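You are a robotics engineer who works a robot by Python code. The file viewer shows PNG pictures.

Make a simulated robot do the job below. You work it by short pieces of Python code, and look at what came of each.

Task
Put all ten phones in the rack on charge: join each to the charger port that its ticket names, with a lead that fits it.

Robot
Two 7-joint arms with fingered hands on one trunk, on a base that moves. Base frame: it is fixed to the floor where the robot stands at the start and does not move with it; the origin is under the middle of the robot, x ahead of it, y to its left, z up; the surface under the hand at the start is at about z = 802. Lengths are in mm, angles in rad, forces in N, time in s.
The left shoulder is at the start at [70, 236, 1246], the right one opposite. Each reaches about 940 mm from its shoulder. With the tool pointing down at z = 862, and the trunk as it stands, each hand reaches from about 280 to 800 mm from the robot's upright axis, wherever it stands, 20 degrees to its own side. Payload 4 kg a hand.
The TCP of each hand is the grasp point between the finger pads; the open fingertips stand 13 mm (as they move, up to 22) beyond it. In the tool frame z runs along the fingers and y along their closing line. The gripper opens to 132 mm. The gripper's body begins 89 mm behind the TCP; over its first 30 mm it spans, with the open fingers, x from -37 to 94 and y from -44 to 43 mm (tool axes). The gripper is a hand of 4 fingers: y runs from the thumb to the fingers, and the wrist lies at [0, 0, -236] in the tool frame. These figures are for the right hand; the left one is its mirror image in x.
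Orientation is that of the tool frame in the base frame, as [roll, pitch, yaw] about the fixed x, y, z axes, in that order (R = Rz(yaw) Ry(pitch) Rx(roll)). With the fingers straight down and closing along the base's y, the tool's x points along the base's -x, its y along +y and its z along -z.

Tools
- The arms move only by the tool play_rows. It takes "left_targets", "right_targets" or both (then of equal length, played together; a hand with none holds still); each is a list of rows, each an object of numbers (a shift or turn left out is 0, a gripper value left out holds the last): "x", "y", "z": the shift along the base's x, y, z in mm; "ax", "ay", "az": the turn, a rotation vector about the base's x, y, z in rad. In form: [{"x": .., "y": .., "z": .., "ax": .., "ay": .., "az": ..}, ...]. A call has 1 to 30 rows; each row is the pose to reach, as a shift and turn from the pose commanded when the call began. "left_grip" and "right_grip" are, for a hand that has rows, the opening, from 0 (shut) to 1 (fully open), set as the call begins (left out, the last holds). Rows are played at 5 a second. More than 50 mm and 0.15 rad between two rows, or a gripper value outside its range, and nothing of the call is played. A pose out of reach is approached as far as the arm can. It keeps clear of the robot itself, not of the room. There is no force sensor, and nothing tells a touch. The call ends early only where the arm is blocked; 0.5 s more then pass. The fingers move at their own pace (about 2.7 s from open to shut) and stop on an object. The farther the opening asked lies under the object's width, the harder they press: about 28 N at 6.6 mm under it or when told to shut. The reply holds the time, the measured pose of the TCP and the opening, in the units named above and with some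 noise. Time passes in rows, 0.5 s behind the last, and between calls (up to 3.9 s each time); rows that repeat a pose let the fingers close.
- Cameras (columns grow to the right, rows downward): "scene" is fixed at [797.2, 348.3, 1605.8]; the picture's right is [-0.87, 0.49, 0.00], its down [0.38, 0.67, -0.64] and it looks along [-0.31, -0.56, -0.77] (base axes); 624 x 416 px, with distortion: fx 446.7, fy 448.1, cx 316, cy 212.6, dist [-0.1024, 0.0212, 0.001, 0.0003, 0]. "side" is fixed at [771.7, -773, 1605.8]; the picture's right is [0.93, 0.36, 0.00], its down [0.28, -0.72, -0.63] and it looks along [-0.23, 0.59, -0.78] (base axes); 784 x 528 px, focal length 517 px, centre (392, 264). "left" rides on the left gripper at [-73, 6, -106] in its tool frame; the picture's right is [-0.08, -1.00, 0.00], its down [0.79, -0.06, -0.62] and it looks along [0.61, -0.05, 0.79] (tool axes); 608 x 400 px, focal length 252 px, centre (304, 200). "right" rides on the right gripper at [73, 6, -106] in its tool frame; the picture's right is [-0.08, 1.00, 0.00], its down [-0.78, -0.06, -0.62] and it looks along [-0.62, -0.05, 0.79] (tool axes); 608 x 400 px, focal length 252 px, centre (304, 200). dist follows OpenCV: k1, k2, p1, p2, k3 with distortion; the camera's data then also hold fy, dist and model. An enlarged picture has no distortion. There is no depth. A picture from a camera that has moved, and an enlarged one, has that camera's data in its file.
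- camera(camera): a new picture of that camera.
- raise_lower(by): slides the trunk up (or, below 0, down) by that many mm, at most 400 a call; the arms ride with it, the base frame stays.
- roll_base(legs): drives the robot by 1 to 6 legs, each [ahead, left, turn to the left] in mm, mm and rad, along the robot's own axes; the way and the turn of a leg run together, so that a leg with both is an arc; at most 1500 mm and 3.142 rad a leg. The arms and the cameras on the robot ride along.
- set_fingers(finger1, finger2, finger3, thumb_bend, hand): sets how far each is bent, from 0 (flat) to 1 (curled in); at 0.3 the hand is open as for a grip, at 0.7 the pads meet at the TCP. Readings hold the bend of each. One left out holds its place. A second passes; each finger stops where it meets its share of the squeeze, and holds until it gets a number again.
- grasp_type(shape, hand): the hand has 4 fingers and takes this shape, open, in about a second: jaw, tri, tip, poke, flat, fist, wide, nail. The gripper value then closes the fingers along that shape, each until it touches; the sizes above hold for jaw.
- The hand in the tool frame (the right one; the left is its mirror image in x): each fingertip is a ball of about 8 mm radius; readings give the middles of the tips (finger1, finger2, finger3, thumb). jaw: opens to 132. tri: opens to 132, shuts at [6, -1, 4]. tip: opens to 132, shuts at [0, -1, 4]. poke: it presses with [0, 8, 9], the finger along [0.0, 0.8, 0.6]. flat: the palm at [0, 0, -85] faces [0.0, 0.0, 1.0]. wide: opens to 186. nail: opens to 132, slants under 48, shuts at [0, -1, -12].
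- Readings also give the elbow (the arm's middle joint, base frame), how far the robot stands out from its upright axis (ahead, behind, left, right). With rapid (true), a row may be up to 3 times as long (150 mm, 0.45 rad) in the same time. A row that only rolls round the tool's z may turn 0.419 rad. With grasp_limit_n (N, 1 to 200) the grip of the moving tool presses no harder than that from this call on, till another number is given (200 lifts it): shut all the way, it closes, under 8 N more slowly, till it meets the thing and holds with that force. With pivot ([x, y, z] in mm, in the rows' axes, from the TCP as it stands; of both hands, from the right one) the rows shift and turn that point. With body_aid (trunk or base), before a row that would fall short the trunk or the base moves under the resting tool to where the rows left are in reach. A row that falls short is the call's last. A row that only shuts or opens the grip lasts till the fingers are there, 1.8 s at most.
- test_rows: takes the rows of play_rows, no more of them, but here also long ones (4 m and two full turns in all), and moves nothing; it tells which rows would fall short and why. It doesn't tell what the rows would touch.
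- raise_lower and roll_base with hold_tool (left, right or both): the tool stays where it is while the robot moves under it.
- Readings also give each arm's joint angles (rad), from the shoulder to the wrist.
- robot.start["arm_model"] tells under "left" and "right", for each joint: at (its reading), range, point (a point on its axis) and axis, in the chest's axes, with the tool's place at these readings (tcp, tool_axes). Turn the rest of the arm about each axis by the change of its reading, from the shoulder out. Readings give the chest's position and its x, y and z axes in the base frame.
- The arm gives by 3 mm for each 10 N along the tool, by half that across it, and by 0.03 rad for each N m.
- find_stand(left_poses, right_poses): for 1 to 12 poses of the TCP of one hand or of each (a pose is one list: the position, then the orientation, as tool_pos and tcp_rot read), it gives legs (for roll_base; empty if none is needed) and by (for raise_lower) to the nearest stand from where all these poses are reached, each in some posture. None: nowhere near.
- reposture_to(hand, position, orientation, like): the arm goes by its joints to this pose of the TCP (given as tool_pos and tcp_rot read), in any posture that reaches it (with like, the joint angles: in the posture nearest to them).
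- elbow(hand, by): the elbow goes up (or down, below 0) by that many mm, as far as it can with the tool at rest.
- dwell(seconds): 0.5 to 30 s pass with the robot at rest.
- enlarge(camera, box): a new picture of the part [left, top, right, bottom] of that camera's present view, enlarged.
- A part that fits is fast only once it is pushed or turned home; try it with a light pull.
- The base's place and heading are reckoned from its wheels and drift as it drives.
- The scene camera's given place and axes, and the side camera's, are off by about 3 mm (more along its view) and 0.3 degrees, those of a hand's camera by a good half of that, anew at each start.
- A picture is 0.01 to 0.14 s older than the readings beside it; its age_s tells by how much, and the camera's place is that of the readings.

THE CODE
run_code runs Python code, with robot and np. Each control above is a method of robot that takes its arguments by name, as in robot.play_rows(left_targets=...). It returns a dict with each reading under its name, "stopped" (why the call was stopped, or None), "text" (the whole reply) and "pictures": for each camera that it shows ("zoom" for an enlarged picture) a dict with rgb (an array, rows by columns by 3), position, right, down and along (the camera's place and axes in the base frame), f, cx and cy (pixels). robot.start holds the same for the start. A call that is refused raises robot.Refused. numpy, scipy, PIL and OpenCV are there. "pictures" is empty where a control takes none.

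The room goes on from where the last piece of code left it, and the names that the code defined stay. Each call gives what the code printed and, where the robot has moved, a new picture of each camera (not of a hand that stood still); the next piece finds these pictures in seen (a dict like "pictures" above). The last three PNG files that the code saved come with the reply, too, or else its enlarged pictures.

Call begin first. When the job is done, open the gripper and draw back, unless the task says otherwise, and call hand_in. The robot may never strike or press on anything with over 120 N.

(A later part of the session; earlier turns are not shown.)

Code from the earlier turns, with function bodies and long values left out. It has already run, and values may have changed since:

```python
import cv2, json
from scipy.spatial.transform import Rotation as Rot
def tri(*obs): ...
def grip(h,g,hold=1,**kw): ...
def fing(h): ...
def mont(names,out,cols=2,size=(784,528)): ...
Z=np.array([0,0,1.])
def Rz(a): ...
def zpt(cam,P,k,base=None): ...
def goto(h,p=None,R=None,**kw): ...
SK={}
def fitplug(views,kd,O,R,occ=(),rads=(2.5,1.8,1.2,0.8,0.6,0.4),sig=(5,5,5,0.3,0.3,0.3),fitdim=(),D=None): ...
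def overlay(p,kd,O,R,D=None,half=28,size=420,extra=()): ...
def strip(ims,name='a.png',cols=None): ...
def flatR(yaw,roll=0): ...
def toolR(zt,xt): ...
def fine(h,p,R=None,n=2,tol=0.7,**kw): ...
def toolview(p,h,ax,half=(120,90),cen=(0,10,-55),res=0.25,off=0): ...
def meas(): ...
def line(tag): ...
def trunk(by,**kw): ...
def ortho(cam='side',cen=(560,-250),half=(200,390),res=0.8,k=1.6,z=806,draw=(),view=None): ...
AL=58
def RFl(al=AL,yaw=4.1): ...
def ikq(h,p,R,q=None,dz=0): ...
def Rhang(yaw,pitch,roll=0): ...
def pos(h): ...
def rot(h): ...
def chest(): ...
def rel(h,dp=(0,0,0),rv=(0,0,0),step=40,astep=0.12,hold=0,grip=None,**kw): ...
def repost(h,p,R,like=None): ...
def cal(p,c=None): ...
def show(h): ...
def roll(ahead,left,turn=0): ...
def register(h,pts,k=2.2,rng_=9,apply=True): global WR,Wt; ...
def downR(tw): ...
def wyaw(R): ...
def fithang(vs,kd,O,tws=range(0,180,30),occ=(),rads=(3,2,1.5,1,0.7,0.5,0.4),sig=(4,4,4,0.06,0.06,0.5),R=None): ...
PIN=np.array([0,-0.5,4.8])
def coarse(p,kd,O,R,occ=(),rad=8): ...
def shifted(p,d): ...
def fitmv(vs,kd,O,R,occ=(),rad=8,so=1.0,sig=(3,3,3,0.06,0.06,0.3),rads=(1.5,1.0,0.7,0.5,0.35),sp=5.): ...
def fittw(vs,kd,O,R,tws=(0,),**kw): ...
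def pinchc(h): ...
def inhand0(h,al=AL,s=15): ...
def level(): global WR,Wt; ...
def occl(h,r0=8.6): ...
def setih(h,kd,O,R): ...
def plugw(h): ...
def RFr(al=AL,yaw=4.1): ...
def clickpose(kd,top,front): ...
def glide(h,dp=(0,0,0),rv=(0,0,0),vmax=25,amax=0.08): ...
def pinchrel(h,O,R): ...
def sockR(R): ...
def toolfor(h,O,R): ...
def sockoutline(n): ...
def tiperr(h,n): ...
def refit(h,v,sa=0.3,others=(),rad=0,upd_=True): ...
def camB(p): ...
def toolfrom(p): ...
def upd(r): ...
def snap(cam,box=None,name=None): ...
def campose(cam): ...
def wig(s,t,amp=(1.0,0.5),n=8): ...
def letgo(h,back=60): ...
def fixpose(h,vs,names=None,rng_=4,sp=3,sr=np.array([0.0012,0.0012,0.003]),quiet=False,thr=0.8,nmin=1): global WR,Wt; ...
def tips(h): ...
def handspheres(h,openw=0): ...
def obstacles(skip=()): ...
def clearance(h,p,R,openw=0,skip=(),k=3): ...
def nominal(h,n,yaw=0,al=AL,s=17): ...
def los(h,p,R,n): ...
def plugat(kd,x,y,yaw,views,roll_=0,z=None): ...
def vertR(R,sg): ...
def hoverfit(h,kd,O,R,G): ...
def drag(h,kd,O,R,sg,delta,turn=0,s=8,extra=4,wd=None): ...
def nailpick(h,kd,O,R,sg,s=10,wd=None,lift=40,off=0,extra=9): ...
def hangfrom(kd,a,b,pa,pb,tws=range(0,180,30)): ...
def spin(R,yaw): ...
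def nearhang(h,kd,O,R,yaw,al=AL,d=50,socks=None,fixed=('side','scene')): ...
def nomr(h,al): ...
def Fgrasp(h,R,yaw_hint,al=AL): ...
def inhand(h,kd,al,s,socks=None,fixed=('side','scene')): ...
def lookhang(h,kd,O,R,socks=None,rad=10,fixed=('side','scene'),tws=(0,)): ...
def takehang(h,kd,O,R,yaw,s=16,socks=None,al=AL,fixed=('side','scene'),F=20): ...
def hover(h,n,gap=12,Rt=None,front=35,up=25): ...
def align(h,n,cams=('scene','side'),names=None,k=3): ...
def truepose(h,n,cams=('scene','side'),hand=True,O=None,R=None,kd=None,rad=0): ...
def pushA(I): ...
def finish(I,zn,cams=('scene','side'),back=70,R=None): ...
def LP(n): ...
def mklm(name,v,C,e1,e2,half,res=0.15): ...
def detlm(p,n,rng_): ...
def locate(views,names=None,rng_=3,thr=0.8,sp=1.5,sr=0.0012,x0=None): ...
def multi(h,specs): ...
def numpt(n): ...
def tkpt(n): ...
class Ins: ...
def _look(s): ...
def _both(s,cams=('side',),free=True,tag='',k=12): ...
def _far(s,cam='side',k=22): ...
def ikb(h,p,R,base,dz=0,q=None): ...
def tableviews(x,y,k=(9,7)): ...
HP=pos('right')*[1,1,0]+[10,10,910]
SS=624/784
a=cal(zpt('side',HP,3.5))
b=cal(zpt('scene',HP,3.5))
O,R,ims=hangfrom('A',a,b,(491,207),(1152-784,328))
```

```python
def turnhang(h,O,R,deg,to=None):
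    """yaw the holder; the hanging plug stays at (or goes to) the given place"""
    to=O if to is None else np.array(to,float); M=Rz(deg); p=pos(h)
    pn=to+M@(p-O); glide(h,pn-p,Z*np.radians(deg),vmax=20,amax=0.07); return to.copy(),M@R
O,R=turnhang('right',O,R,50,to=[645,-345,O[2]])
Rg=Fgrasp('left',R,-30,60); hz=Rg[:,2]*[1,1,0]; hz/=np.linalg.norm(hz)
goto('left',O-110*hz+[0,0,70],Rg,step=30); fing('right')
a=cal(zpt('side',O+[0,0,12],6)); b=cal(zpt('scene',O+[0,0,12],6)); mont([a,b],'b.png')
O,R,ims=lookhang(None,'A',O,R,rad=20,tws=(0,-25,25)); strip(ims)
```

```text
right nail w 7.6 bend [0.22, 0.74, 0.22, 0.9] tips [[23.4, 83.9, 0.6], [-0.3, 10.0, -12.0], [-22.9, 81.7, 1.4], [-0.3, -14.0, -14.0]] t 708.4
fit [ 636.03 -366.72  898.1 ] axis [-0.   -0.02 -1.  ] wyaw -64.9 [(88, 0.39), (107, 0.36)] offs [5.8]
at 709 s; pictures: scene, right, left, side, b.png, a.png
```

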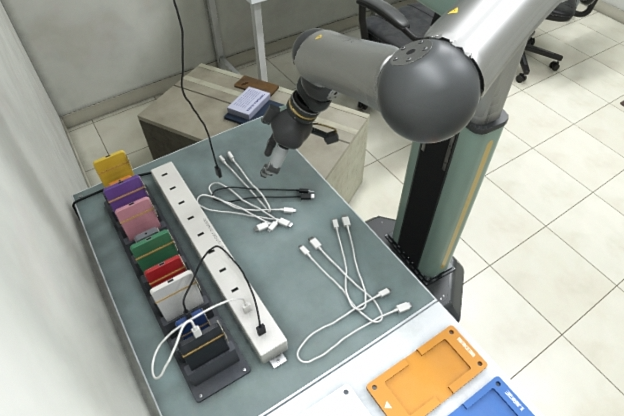

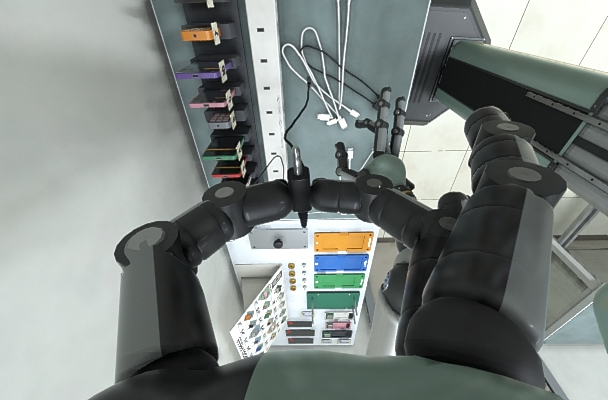

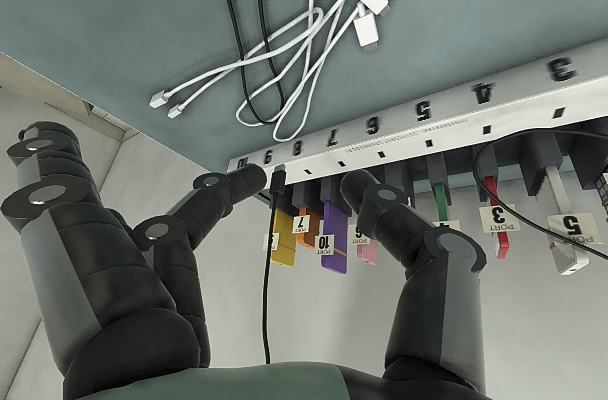

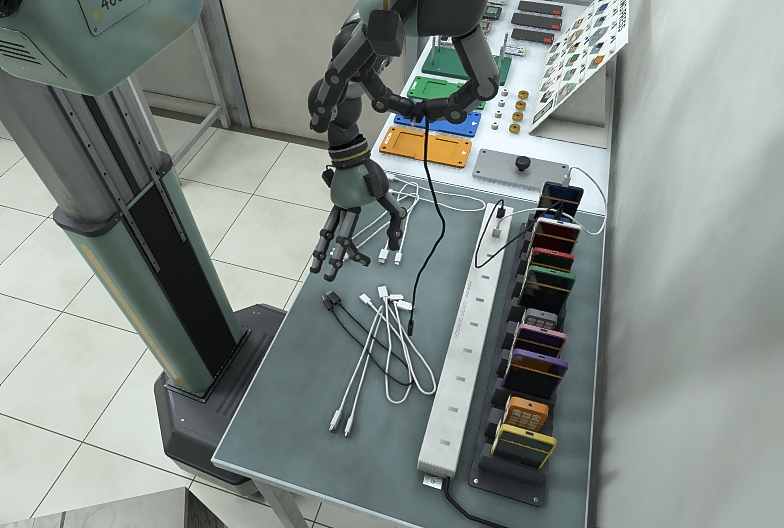

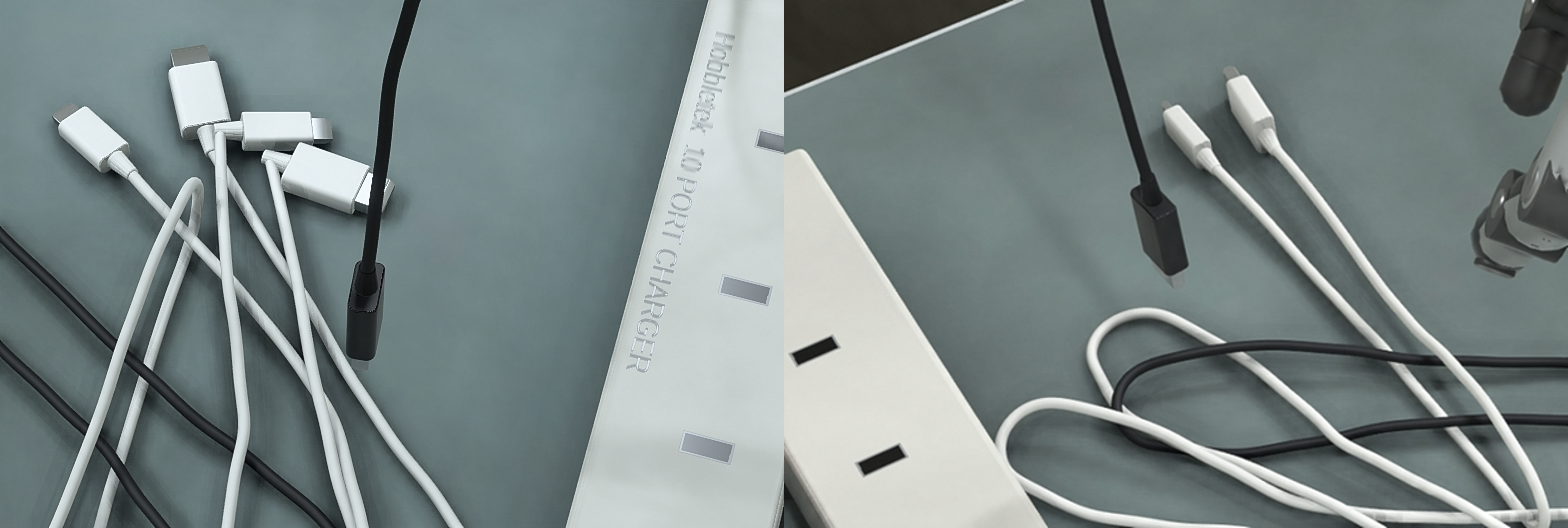

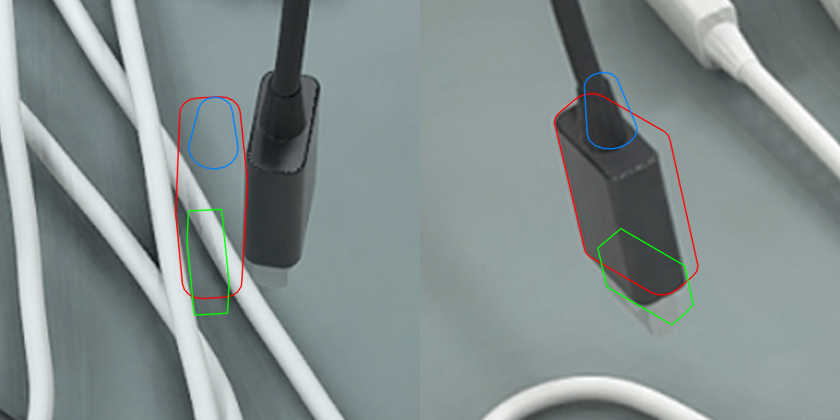

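```python
O,R,ims=lookhang(None,'A',np.array([645,-362,902.]),downR(-78),rad=8,tws=(0,15))
o=nearhang('left','A',O,R,-78,al=60,socks=SK[9]); O,R,im2=o; fing('right'); strip(ims+im2)
```

```text
fit [ 643.78 -361.22  901.13] axis [-0.   -0.02 -1.  ] wyaw -79.9 [(86, 0.85), (103, 0.84)] offs [0.1]
left pos [ 644.2 -308.3  920.4] z [-0.   -0.52 -0.85] x [ 0.15 -0.84  0.51] w 39.6 q [ 1.41  0.36 -2.11  1.5  -0.47  0.13 -0.28] elb [ 528.   51. 1354.] t 712.4
fixpose [ 0.09 -0.08  0.28] [-0.1 -0.   0.2] 0.01 [7, 8] 
fit [ 643.28 -363.51  900.86] axis [-0.01 -0.01 -1.  ] wyaw -82.0 [(117, 0.63), (88, 0.61), (102, 0.27)] offs [0.5, 9.8]
right nail w 7.6 bend [0.22, 0.74, 0.22, 0.9] tips [[23.4, 83.9, 0.6], [-0.3, 10.0, -12.0], [-22.9, 81.7, 1.4], [-0.3, -14.0, -14.0]] t 713.4
at 713 s; pictures: scene, left, side
```

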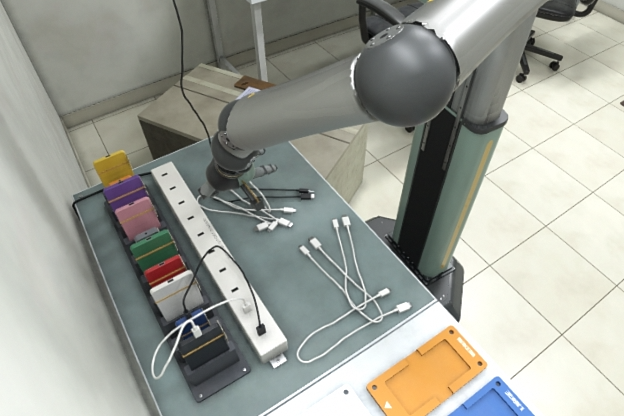

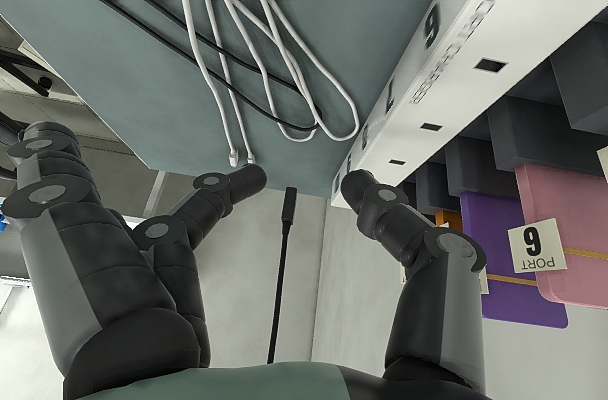

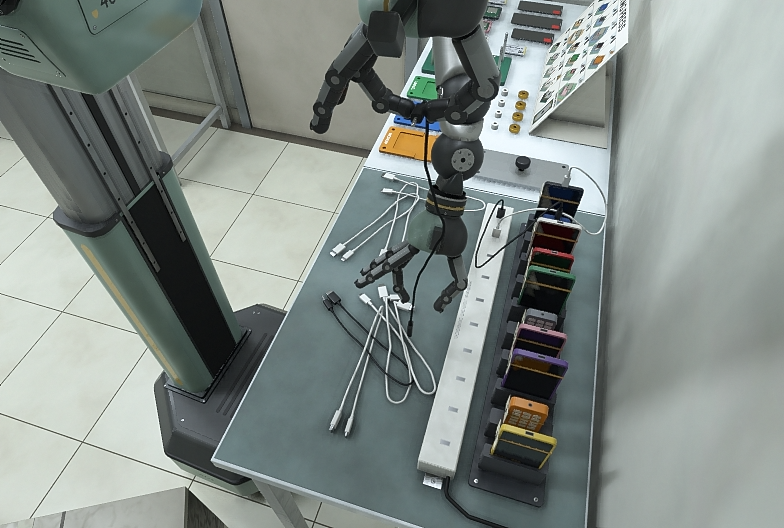

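```python
ok=takehang('left','A',O,R,-80,s=16,socks=SK[8],al=60,fixed=('side',)); print(ok); fing('right')
```

```text
fixpose [ 0.82 -0.11 -1.02] [-0.2 -0.   0.6] 0.02 [7, 8, 9] 
fit [ 643.05 -364.02  900.09] axis [-0.01 -0.01 -1.  ] wyaw -81.8 [(118, 0.8), (86, 0.65)] offs [0.0]
 pinch error [-0.7  -0.27 -0.79]
left fingers w 99.6 bend [0.03, 0.7, 0.08, 0.68] tips [[-22.8, 101.1, -11.4], [0.5, 9.0, 4.1], [23.3, 95.0, -6.4], [-0.2, -10.7, 3.0]] t 720.9
fixpose [-0.11 -0.08  0.02] [-0.1 -0.   0.8] 0.06 [7, 8, 9, 10] 
fit [ 642.67 -363.14  901.76] axis [-0.01  0.03 -1.  ] wyaw -82.4 [(79, 0.86), (52, 0.81)] offs [0.1]
 pinch at [-15.13   0.09  -1.06] in tool [-8.12 -0.65 17.61] [-0.53 -0.08  0.84] [-0.01  1.    0.09]
True
right nail w 6.6 bend [0.22, 0.73, 0.22, 0.9] tips [[23.4, 83.9, 0.6], [0.5, 9.6, -10.6], [-22.9, 81.7, 1.4], [-0.3, -14.0, -14.0]] t 720.9
at 721 s; pictures: scene, left, side, a.png
```

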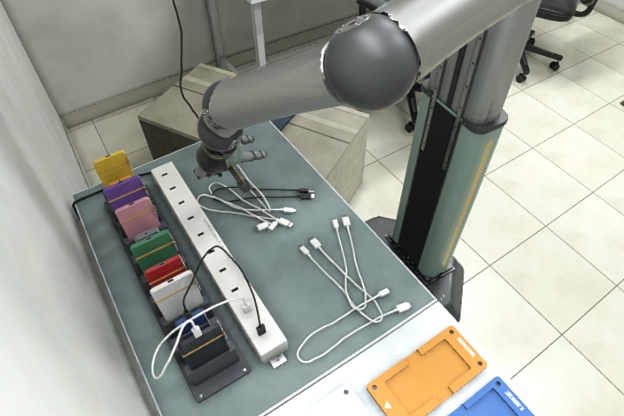

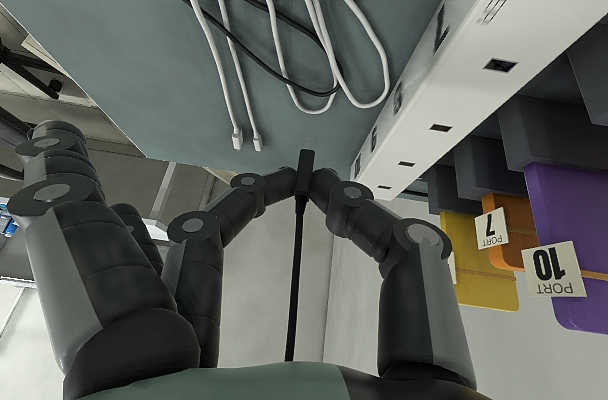

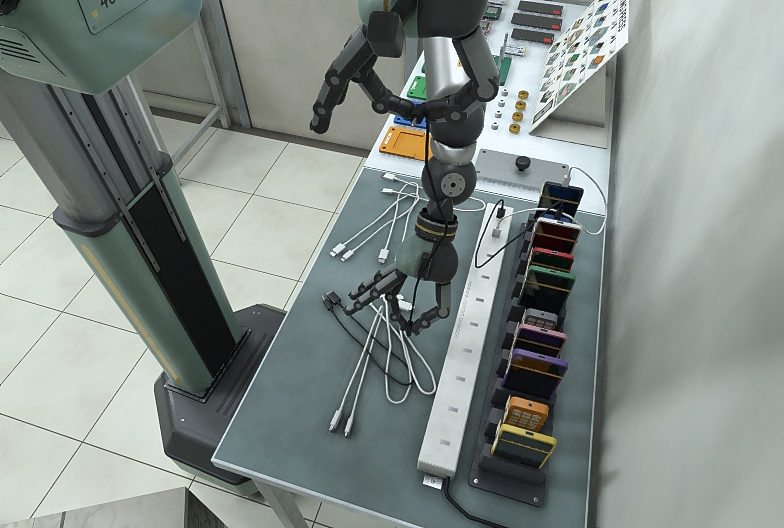

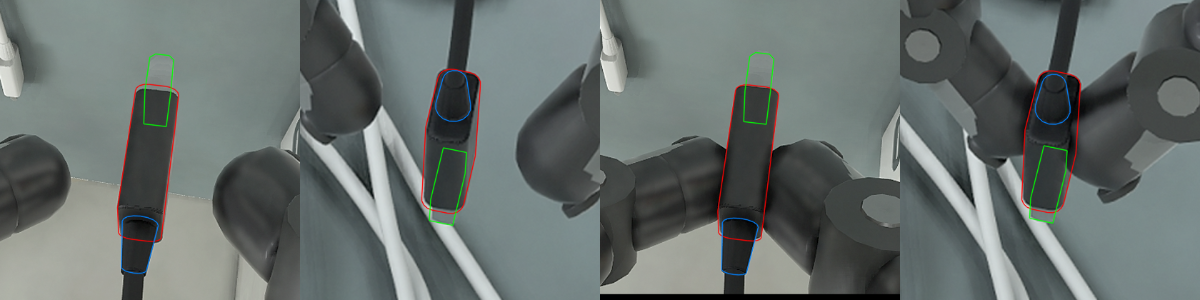

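```python
glide('right',np.array([645,-590,1170])-pos('right'),vmax=40)
glide('left',np.array([640,-330,1275])-pos('left'),vmax=40); fing('right')
glide('right',np.array([645,-520,990])-pos('right'),vmax=40)
glide('right',np.array([645,-455,935])-pos('right'),vmax=20); fing('right'); show('right'); show('left')
```

```text
right nail w 6.5 bend [0.22, 0.74, 0.22, 0.89] tips [[23.4, 83.9, 0.6], [0.5, 9.6, -10.6], [-22.9, 81.7, 1.4], [-0.2, -12.6, -12.8]] t 727.1
right nail w 6.5 bend [0.22, 0.74, 0.22, 0.89] tips [[23.4, 83.9, 0.6], [0.5, 9.6, -10.6], [-22.9, 81.7, 1.4], [-0.2, -12.6, -12.8]] t 730.9
right pos [ 643.1 -455.7  935.1] z [-0. -0. -1.] x [ 0.13 -0.99  0.  ] w 6.5 q [ 1.58  0.5  -2.16  1.64 -0.98 -0.04 -0.57] elb [ 518. -657. 1407.] t 730.9
left pos [ 638.9 -330.1 1275.1] z [-0.03 -0.51 -0.86] x [ 0.12 -0.85  0.51] w 102.4 q [ 2.    0.47 -1.78  1.79 -0.89  0.48  0.09] elb [ 497.   85. 1555.] t 730.9
at 731 s; pictures: scene, right, left, side
```

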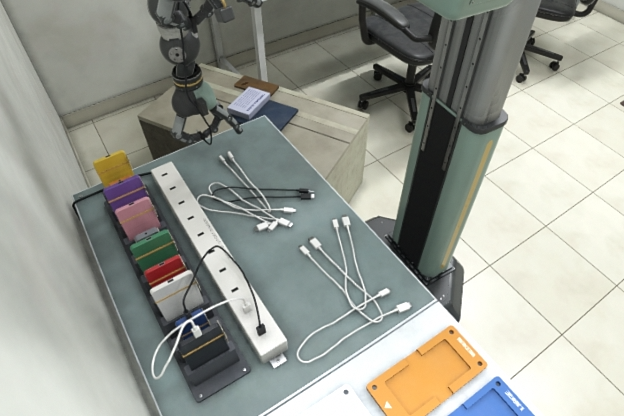

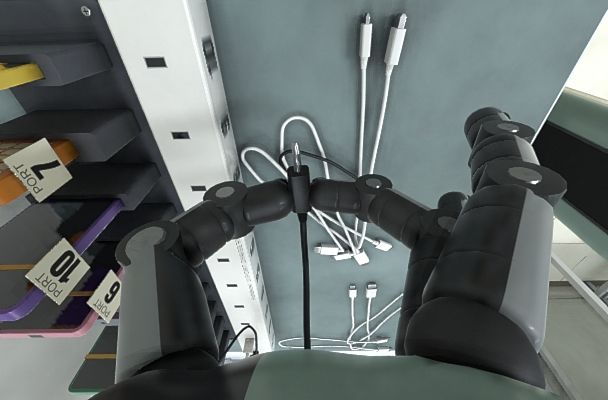

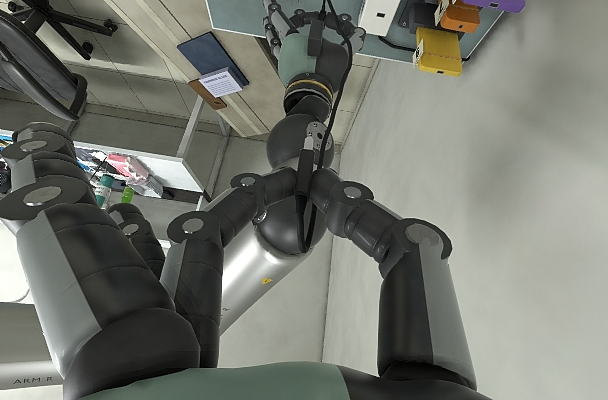

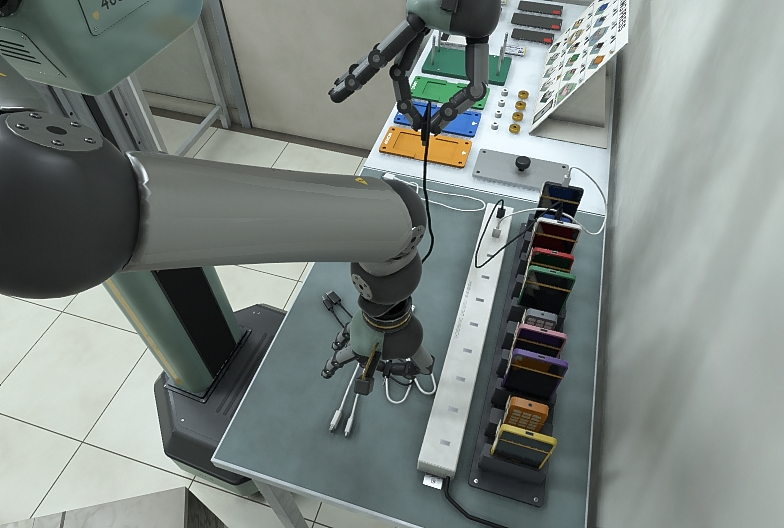

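```python
grip('right',0.3,hold=6,grasp_limit_n=200)
rel('right',(-10,-70,25),step=15)
upd(robot.grasp_type(shape='tip',hand='right')); grip('right',0.3,hold=3)
r=goto('right',[560,-500,980],RFr(64,40),step=30,astep=0.13); show('right')
glide('left',(5,0,35)); upd(robot.dwell(seconds=2))
HP=np.array([645,-355,910.])
a=cal(zpt('side',HP,3.5)); b=cal(zpt('scene',HP,3.5)); mont([a,b],'a.png')
```

```text
right pos [ 559.4 -500.9  980.4] z [ 0.33  0.28 -0.9 ] x [-0.69 -0.58 -0.43] w 38.6 q [ 1.46  1.18 -2.08  2.22 -0.6  -0.46  0.05] elb [ 351. -827. 1391.] t 742.4
at 747 s; pictures: scene, right, left, side, a.png
```

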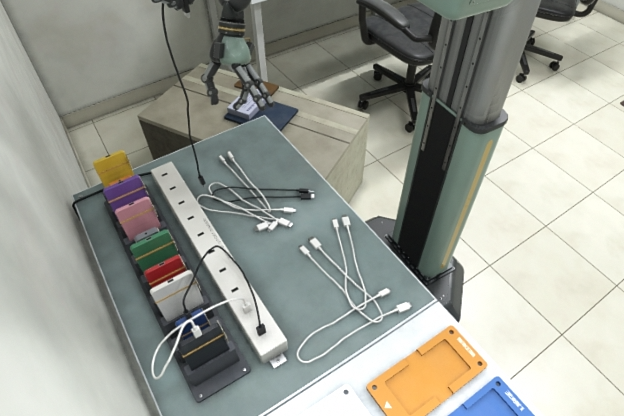

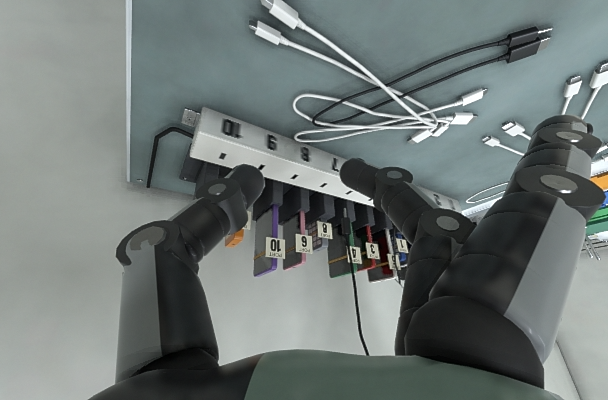

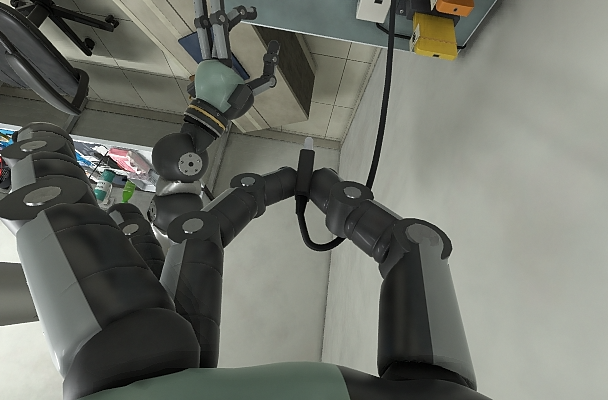

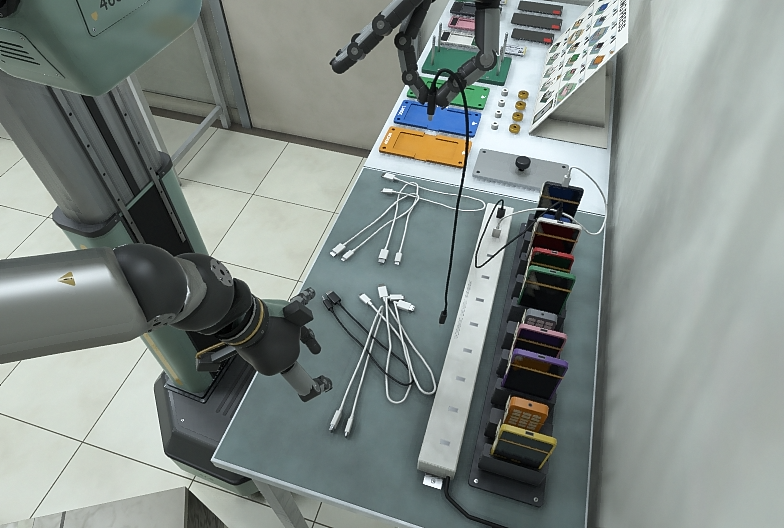

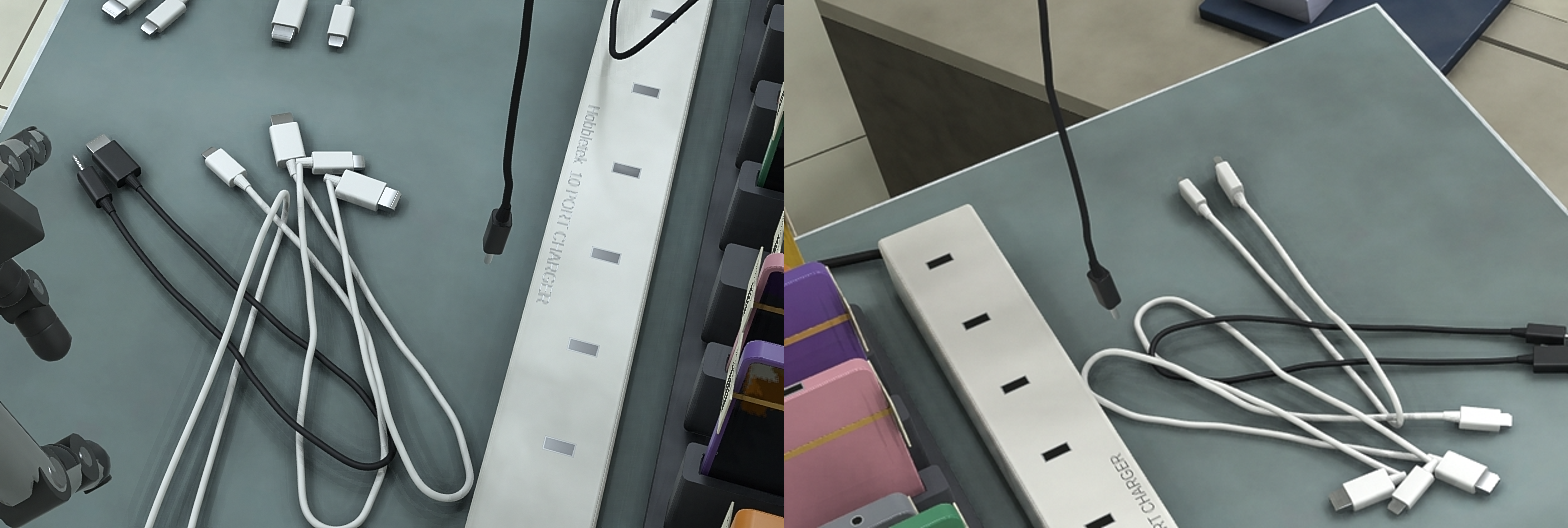

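```python
glide('left',(-25,0,0)); upd(robot.dwell(seconds=2))
P,e=tri((a,497,233),(b,(1104-784)*SS,286*SS)); print(P,e)
O,R,ims=lookhang(None,'P',P-[25,0,11],downR(0),rad=8,tws=(0,22,45,67))
R=spin(R,35); print(wyaw(R)); strip(ims)
```

```text
[ 688.07 -335.81  929.83] [0.2, 0.2]
fit [ 667.66 -335.19  920.66] axis [-0.08 -0.06 -0.99] wyaw 17.1 [(76, 0.87), (85, 0.85)] offs [0.4]
17.114517592730124
at 750 s; pictures: scene, left, side, a.png
```

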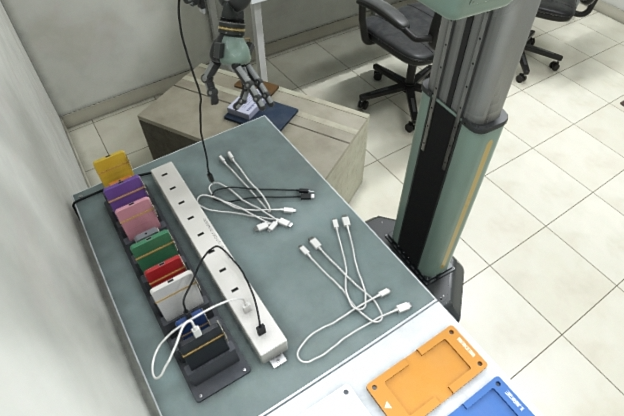

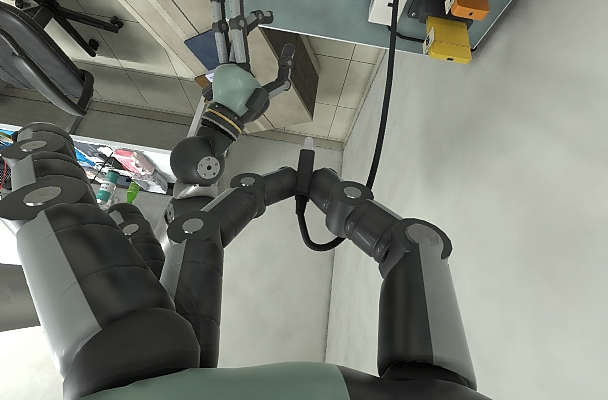

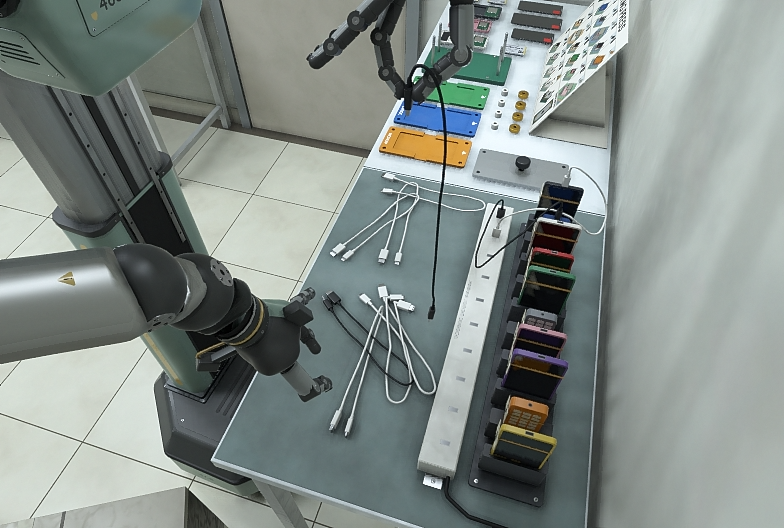

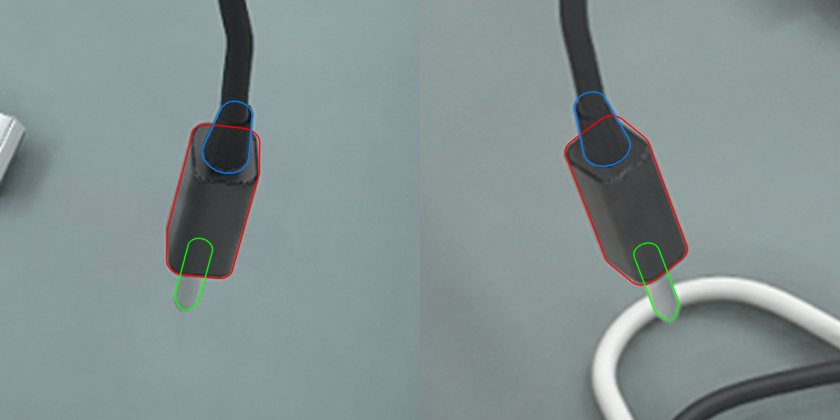

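```python
o=nearhang('right','P',O,R,17,al=64,socks=SK[7],fixed=('scene',)); O,R,im2=o; strip(im2,'b.png')
ok=takehang('right','P',O,R,17,s=16,socks=SK[7],al=64,fixed=('scene',)); print(ok)
```

```text
right pos [ 621.2 -357.2  941.4] z [ 0.32  0.16 -0.93] x [-0.89 -0.28 -0.35] w 38.6 q [ 1.35  0.56 -1.92  1.9  -0.89 -0.58  0.86] elb [ 498. -678. 1344.] t 753.8
fixpose [-0.41  0.93  0.37] [-0.7 -0.1 -0.4] 0.05 [4, 7, 9] 
fit [ 664.55 -333.99  920.3 ] axis [-0.1  -0.07 -0.99] wyaw 14.5 [(120, 0.93), (84, 0.86)] offs [0.2]
fixpose [ 0.82 -0.39 -0.6 ] [ 0.6  0.  -1.2] 0.04 [5, 6, 7, 8, 9] 
fit [ 664.65 -333.49  920.73] axis [-0.1  -0.06 -0.99] wyaw 16.7 [(112, 0.58), (67, 0.75)] offs [0.3]
 pinch error [ 0.5  -1.63 -0.23]
fixpose [-1.13 -0.01  0.81] [0.2 0.  0. ] 0.03 [5, 6, 7, 8, 9] 
fit [ 666.52 -333.47  920.59] axis [-0.1  -0.07 -0.99] wyaw 17.1 [(112, 0.44), (67, 0.79)] offs [0.3]
 pinch error [ 0.11 -1.45 -0.26]
fixpose [-0.86  0.71 -0.61] [-0.   0.  -0.3] 0.03 [5, 6, 7, 8, 9] 
fit [ 667.98 -332.58  920.64] axis [-0.1  -0.07 -0.99] wyaw 16.4 [(114, 0.61), (68, 0.75)] offs [0.4]
 pinch error [ 1.13 -1.3  -0.11]
fixpose [ 0.75 -0.46  0.05] [-0.1 -0.   0.1] 0.02 [5, 6, 7, 8, 9] 
fit [ 669.92 -332.16  920.99] axis [-0.1  -0.07 -0.99] wyaw 18.0 [(112, 0.45), (66, 0.77)] offs [0.1]
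 pinch error [-0.16 -1.72  0.29]
too far off
None
at 760 s; pictures: scene, right, side, b.png, a.png
```

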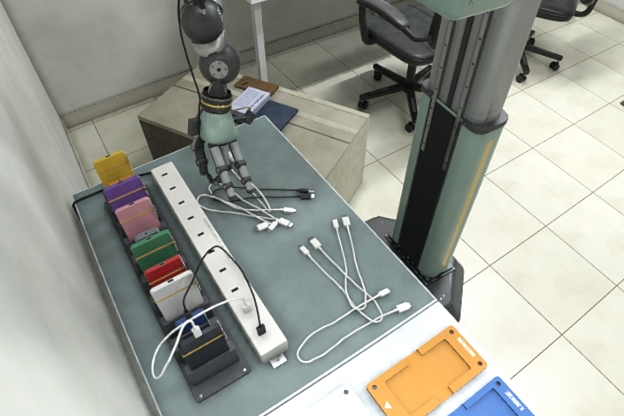

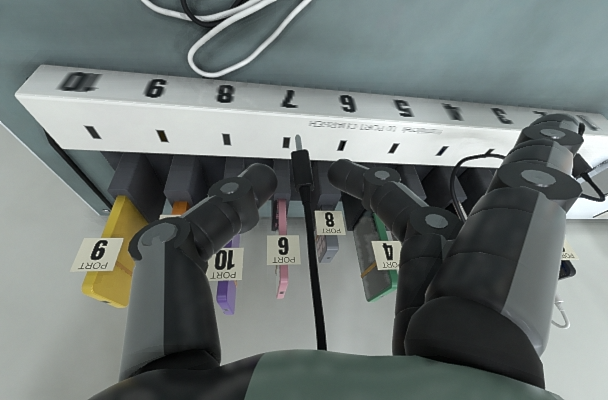

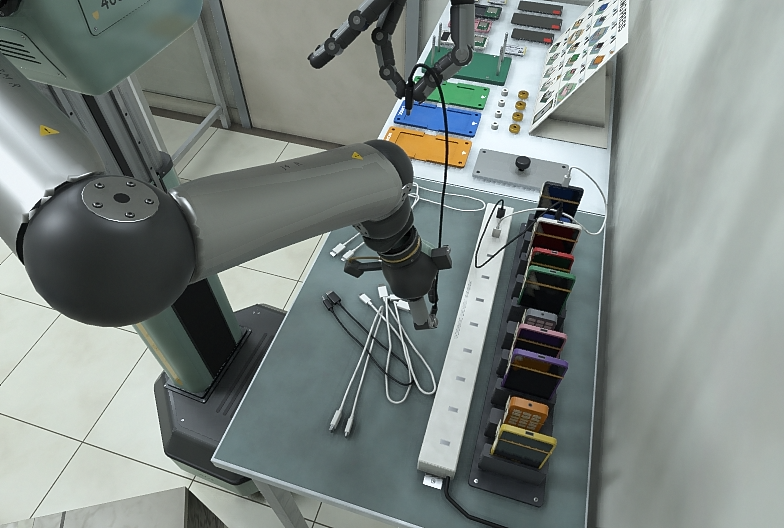

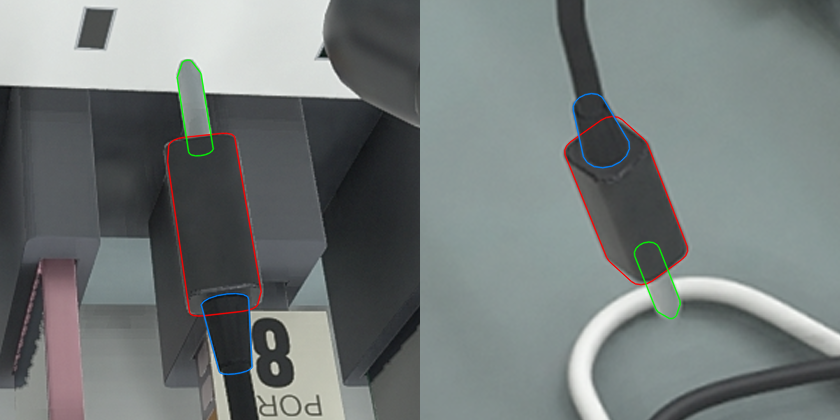

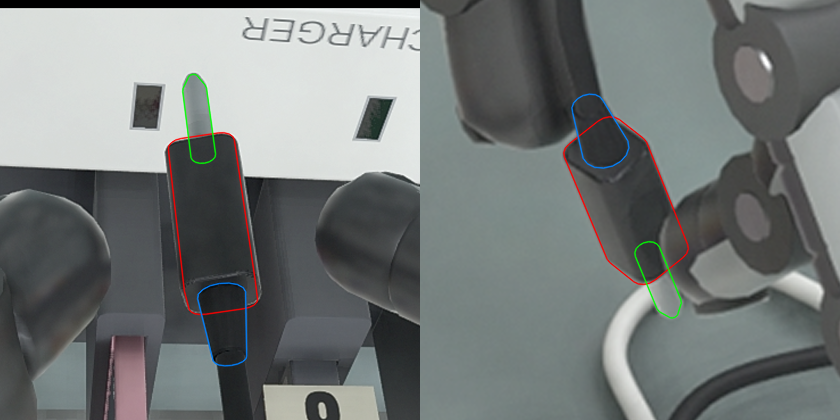

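```python
print(clearance('right',*nominal('right','grey',61,60,16),k=4),los('right',*nominal('right','grey',61,60,16),'grey'))
R=Rot.from_rotvec(R[:,0]*np.radians(-2)).as_matrix()@R
ok=takehang('right','P',np.array([664.6,-333.8,920.5]),R,17,s=16,socks=SK[7],al=60.5,fixed=('scene',)); print(ok)
```

```text
[(6.6, 'thumb', 'grey'), (8.4, 'thumb', 'pink'), (8.5, 'f2', 'grey'), (18.6, 'f2', 'grey_tk')] (1.3, 'pink')
fixpose [0.64 0.16 0.32] [0.4 0.  0.3] 0.03 [5, 6, 7, 8, 9] 
fit [ 666.1  -333.02  920.84] axis [-0.09 -0.06 -0.99] wyaw 17.0 [(114, 0.63), (69, 0.75)] offs [0.3]
 pinch error [ 0.83 -1.25 -0.17]
fixpose [-1.01  0.69  0.1 ] [0.2 0.  0. ] 0.02 [5, 6, 7, 8, 9] 
fit [ 665.57 -333.19  920.61] axis [-0.09 -0.06 -0.99] wyaw 16.6 [(114, 0.62), (66, 0.8)] offs [0.3]
 pinch error [0.17 0.76 0.07]
right fingers w 101.5 bend [0.03, 0.7, 0.07, 0.68] tips [[22.4, 100.2, -11.3], [-0.5, 6.9, 5.5], [-22.4, 96.6, -7.9], [-0.7, -11.6, 3.4]] t 766.8
fixpose [-0.03 -0.09  0.09] [0.3 0.  0.4] 0.05 [4, 5, 6, 7, 8, 9] 
fit [ 662.93 -334.41  920.66] axis [-0.13 -0.06 -0.99] wyaw 18.1 [(79, 0.68), (28, 0.46)] offs [0.3]
 pinch at [-16.25  -2.99   0.49] in tool [10.95 -1.96 17.09] [ 0.52 -0.06  0.85] [0.02 1.   0.06]
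True
at 767 s; pictures: scene, right, side, a.png
```

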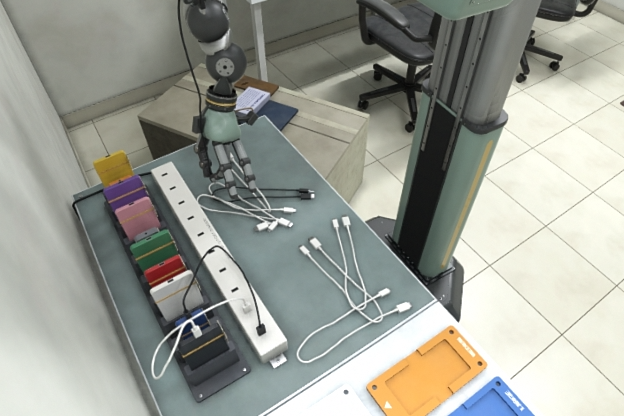

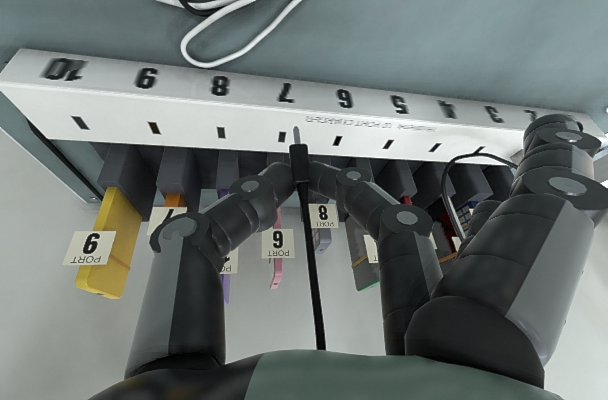

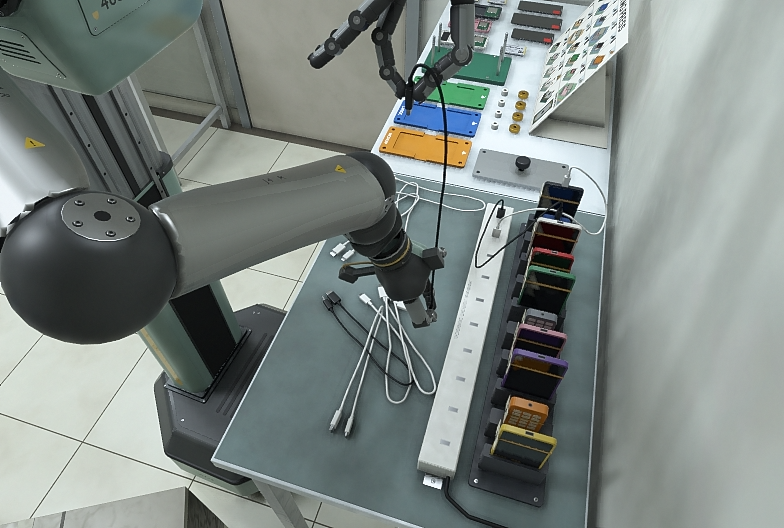

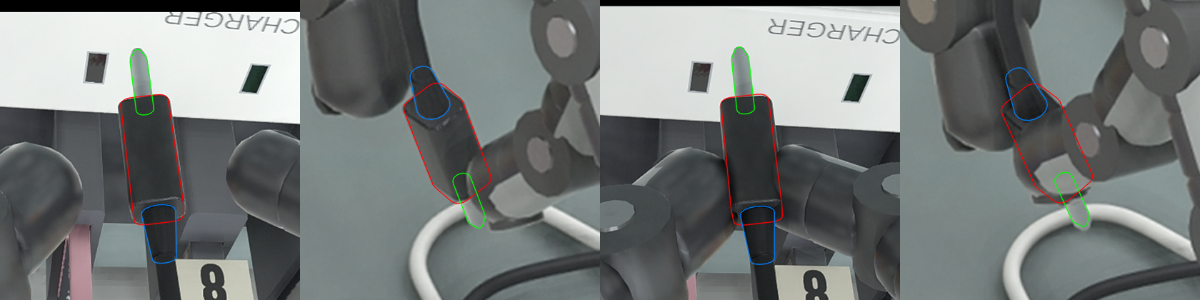

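```python
src='''
def takehang(h,kd,O,R,yaw,s=16,socks=None,al=AL,fixed=('side','scene'),F=20,dy=0,tol=1.0,move=True):
    Rg=Fgrasp(h,R,yaw,al); G=O-s*R[:,0]; hz=Rg[:,2]*[1,1,0]; sg=np.sign(hz@R[:,1])
    if move:
        r=goto(h,G+dy*sg*R[:,1]-Rg@PIN,Rg,step=12,astep=0.05,hold=2,grip=0.2)
        if not r['ok']: return None
    upd(robot.dwell(seconds=1))
    for i in range(5):
        O,R,ims=lookhang(h,kd,O,R,socks=socks,rad=5,fixed=fixed)
        e=pinchrel(h,O,R)+[s,-dy*sg,0]; print(' pinch error',e*[1,sg,1])
        if abs(e[0])<1.6 and abs(e[1])<tol and abs(e[2])<3: break
        if np.abs(e).max()>8 or i==4: print('too far off'); strip(ims); return None
        rel(h,-R@e*0.85,hold=3)
    grip(h,0.0,hold=9,grasp_limit_n=F); upd(robot.set_fingers(finger1=0.0,finger3=0.0,hand=h)); fing(h)
    i2=inhand(h,kd,al,s-e[0],socks=socks,fixed=fixed); level()
    strip([cv2.resize(x,(300,300)) for x in ims+i2]); return True
'''
open('fit9.py','a').write(src); exec(src)
grip('right',0.2,hold=8,grasp_limit_n=200); rel('right',[-1.5,-0.5,0],hold=2)
ok=takehang('right','P',np.array([664.6,-333.8,920.5]),R,17,s=16,socks=SK[7],al=60.5,fixed=('scene',),dy=-1.0,tol=0.6,move=False); print(ok)
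```

```text
fixpose [ 0.64  0.15 -0.14] [ 0.6  0.  -0.1] 0.03 [5, 6, 7, 8, 9] 
fit [ 661.74 -332.16  920.47] axis [-0.1  -0.06 -0.99] wyaw 10.1 [(112, 0.89), (61, 0.61)] offs [0.3]
 pinch error [-0.13  3.45  2.07]
fixpose [ 0.33 -1.34  0.39] [-0.1 -0.   0.6] 0.03 [5, 6, 7, 8, 9] 
fit [ 662.97 -332.75  920.29] axis [-0.1  -0.06 -0.99] wyaw 10.8 [(113, 0.81), (75, 0.65)] offs [0.3]
 pinch error [-0.05 -0.4  -0.24]
right fingers w 102.0 bend [0.0, 0.69, 0.01, 0.68] tips [[22.7, 103.4, -12.4], [0.8, 9.8, 4.1], [-22.6, 103.9, -12.9], [0.1, -11.0, 2.8]] t 776.5
fixpose [-0.03 -0.13  0.06] [0.3 0.  0.6] 0.04 [4, 5, 6, 7, 8, 9] 
fit [ 663.31 -332.2   921.35] axis [-0.11 -0.07 -0.99] wyaw 16.5 [(72, 0.75), (61, 0.79)] offs [0.4]
 pinch at [-15.03   1.96  -0.15] in tool [ 5.87 -1.63 18.73] [ 0.5  -0.08  0.86] [0.   1.   0.09]
True
at 777 s; pictures: scene, right, side, a.png
```

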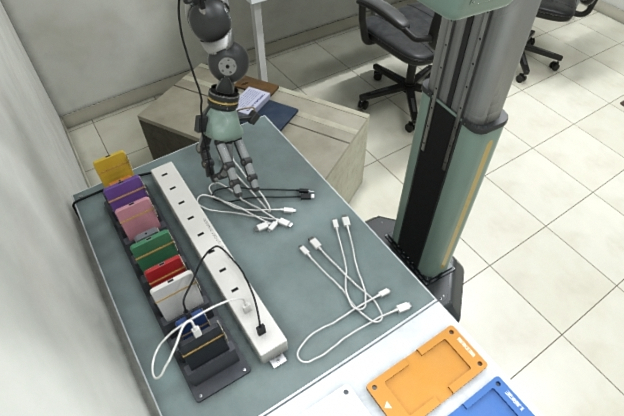

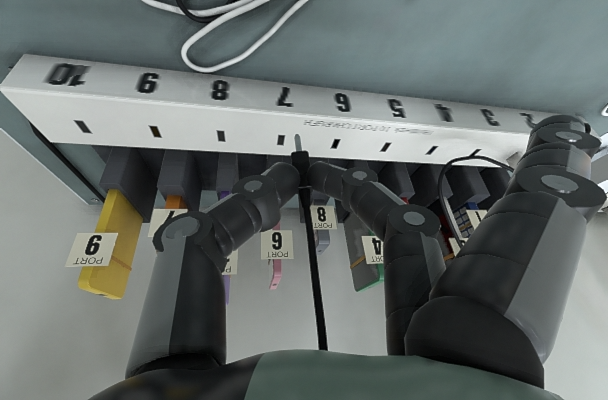

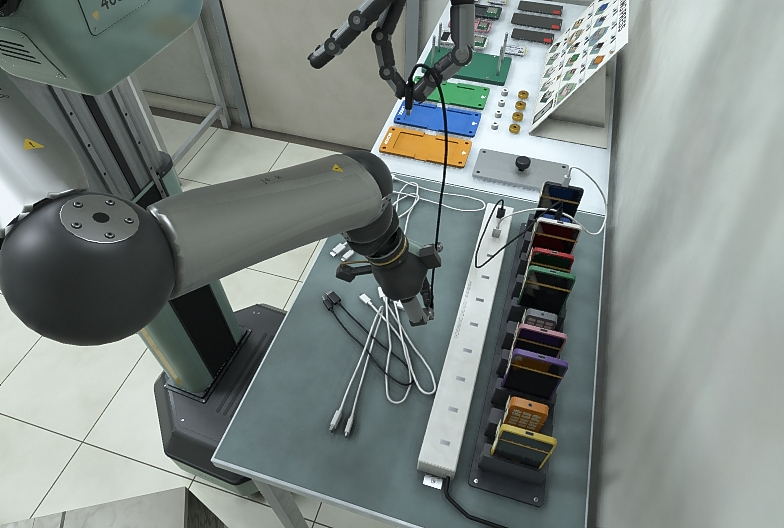

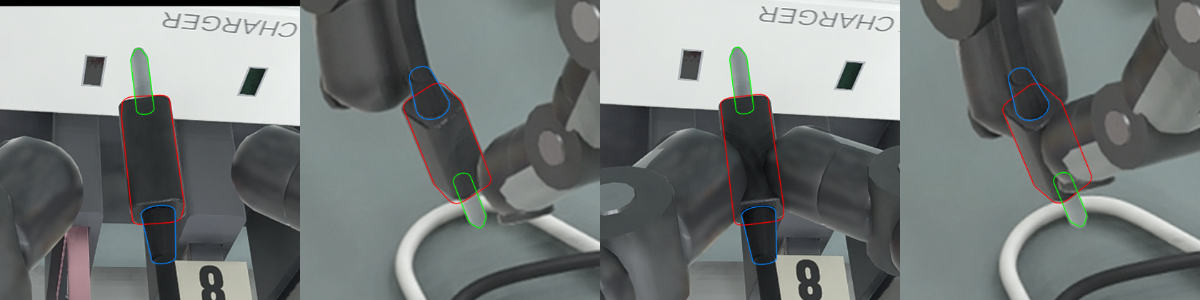

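```python
exec(src.replace('range(5)','range(9)').replace('i==4','i==8').replace('-R@e*0.85','-R@e*0.7')); open('fit9.py','a').write(src.replace('range(5)','range(9)').replace('i==4','i==8').replace('-R@e*0.85','-R@e*0.7'))
grip('right',0.2,hold=8,grasp_limit_n=200); rel('right',[1,0.3,1],hold=2)
ok=takehang('right','P',np.array([663,-332.8,920.5]),R,17,s=16.5,socks=SK[7],al=60.5,fixed=('scene',),dy=-0.4,tol=0.4,move=False); print(ok)
```

```text
fixpose [-0.67  0.18 -0.62] [ 0.6  0.1 -0.7] 0.03 [5, 6, 7, 8, 9] 
fit [ 664.72 -333.26  920.42] axis [-0.1  -0.06 -0.99] wyaw 17.0 [(114, 0.64), (82, 0.8)] offs [0.3]
 pinch error [-0.47 -2.27 -1.62]
fixpose [ 0.97 -0.22  0.66] [ 0.3 -0.  -0.4] 0.03 [5, 6, 7, 8, 9] 
fit [ 664.67 -333.36  920.46] axis [-0.09 -0.06 -0.99] wyaw 16.6 [(114, 0.64), (76, 0.78)] offs [0.2]
 pinch error [ 0.22 -0.27 -0.63]
right fingers w 98.4 bend [0.01, 0.72, 0.01, 0.71] tips [[22.8, 102.9, -13.3], [-0.2, 4.0, 4.5], [-23.2, 102.7, -12.5], [0.5, -7.0, 2.9]] t 787.3
fixpose [-0.06 -0.04  0.06] [0.2 0.  0.3] 0.04 [4, 5, 6, 7, 8, 9] 
fit [ 662.43 -333.09  921.68] axis [-0.11 -0.02 -0.99] wyaw 16.7 [(63, 0.3), (38, 0.39)] offs [1.9]
 pinch at [-15.33  -1.5    0.35] in tool [ 8.8  -1.32 17.41] [ 0.49 -0.04  0.87] [-0.02  1.    0.05]
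True
at 789 s; pictures: scene, side, a.png
```

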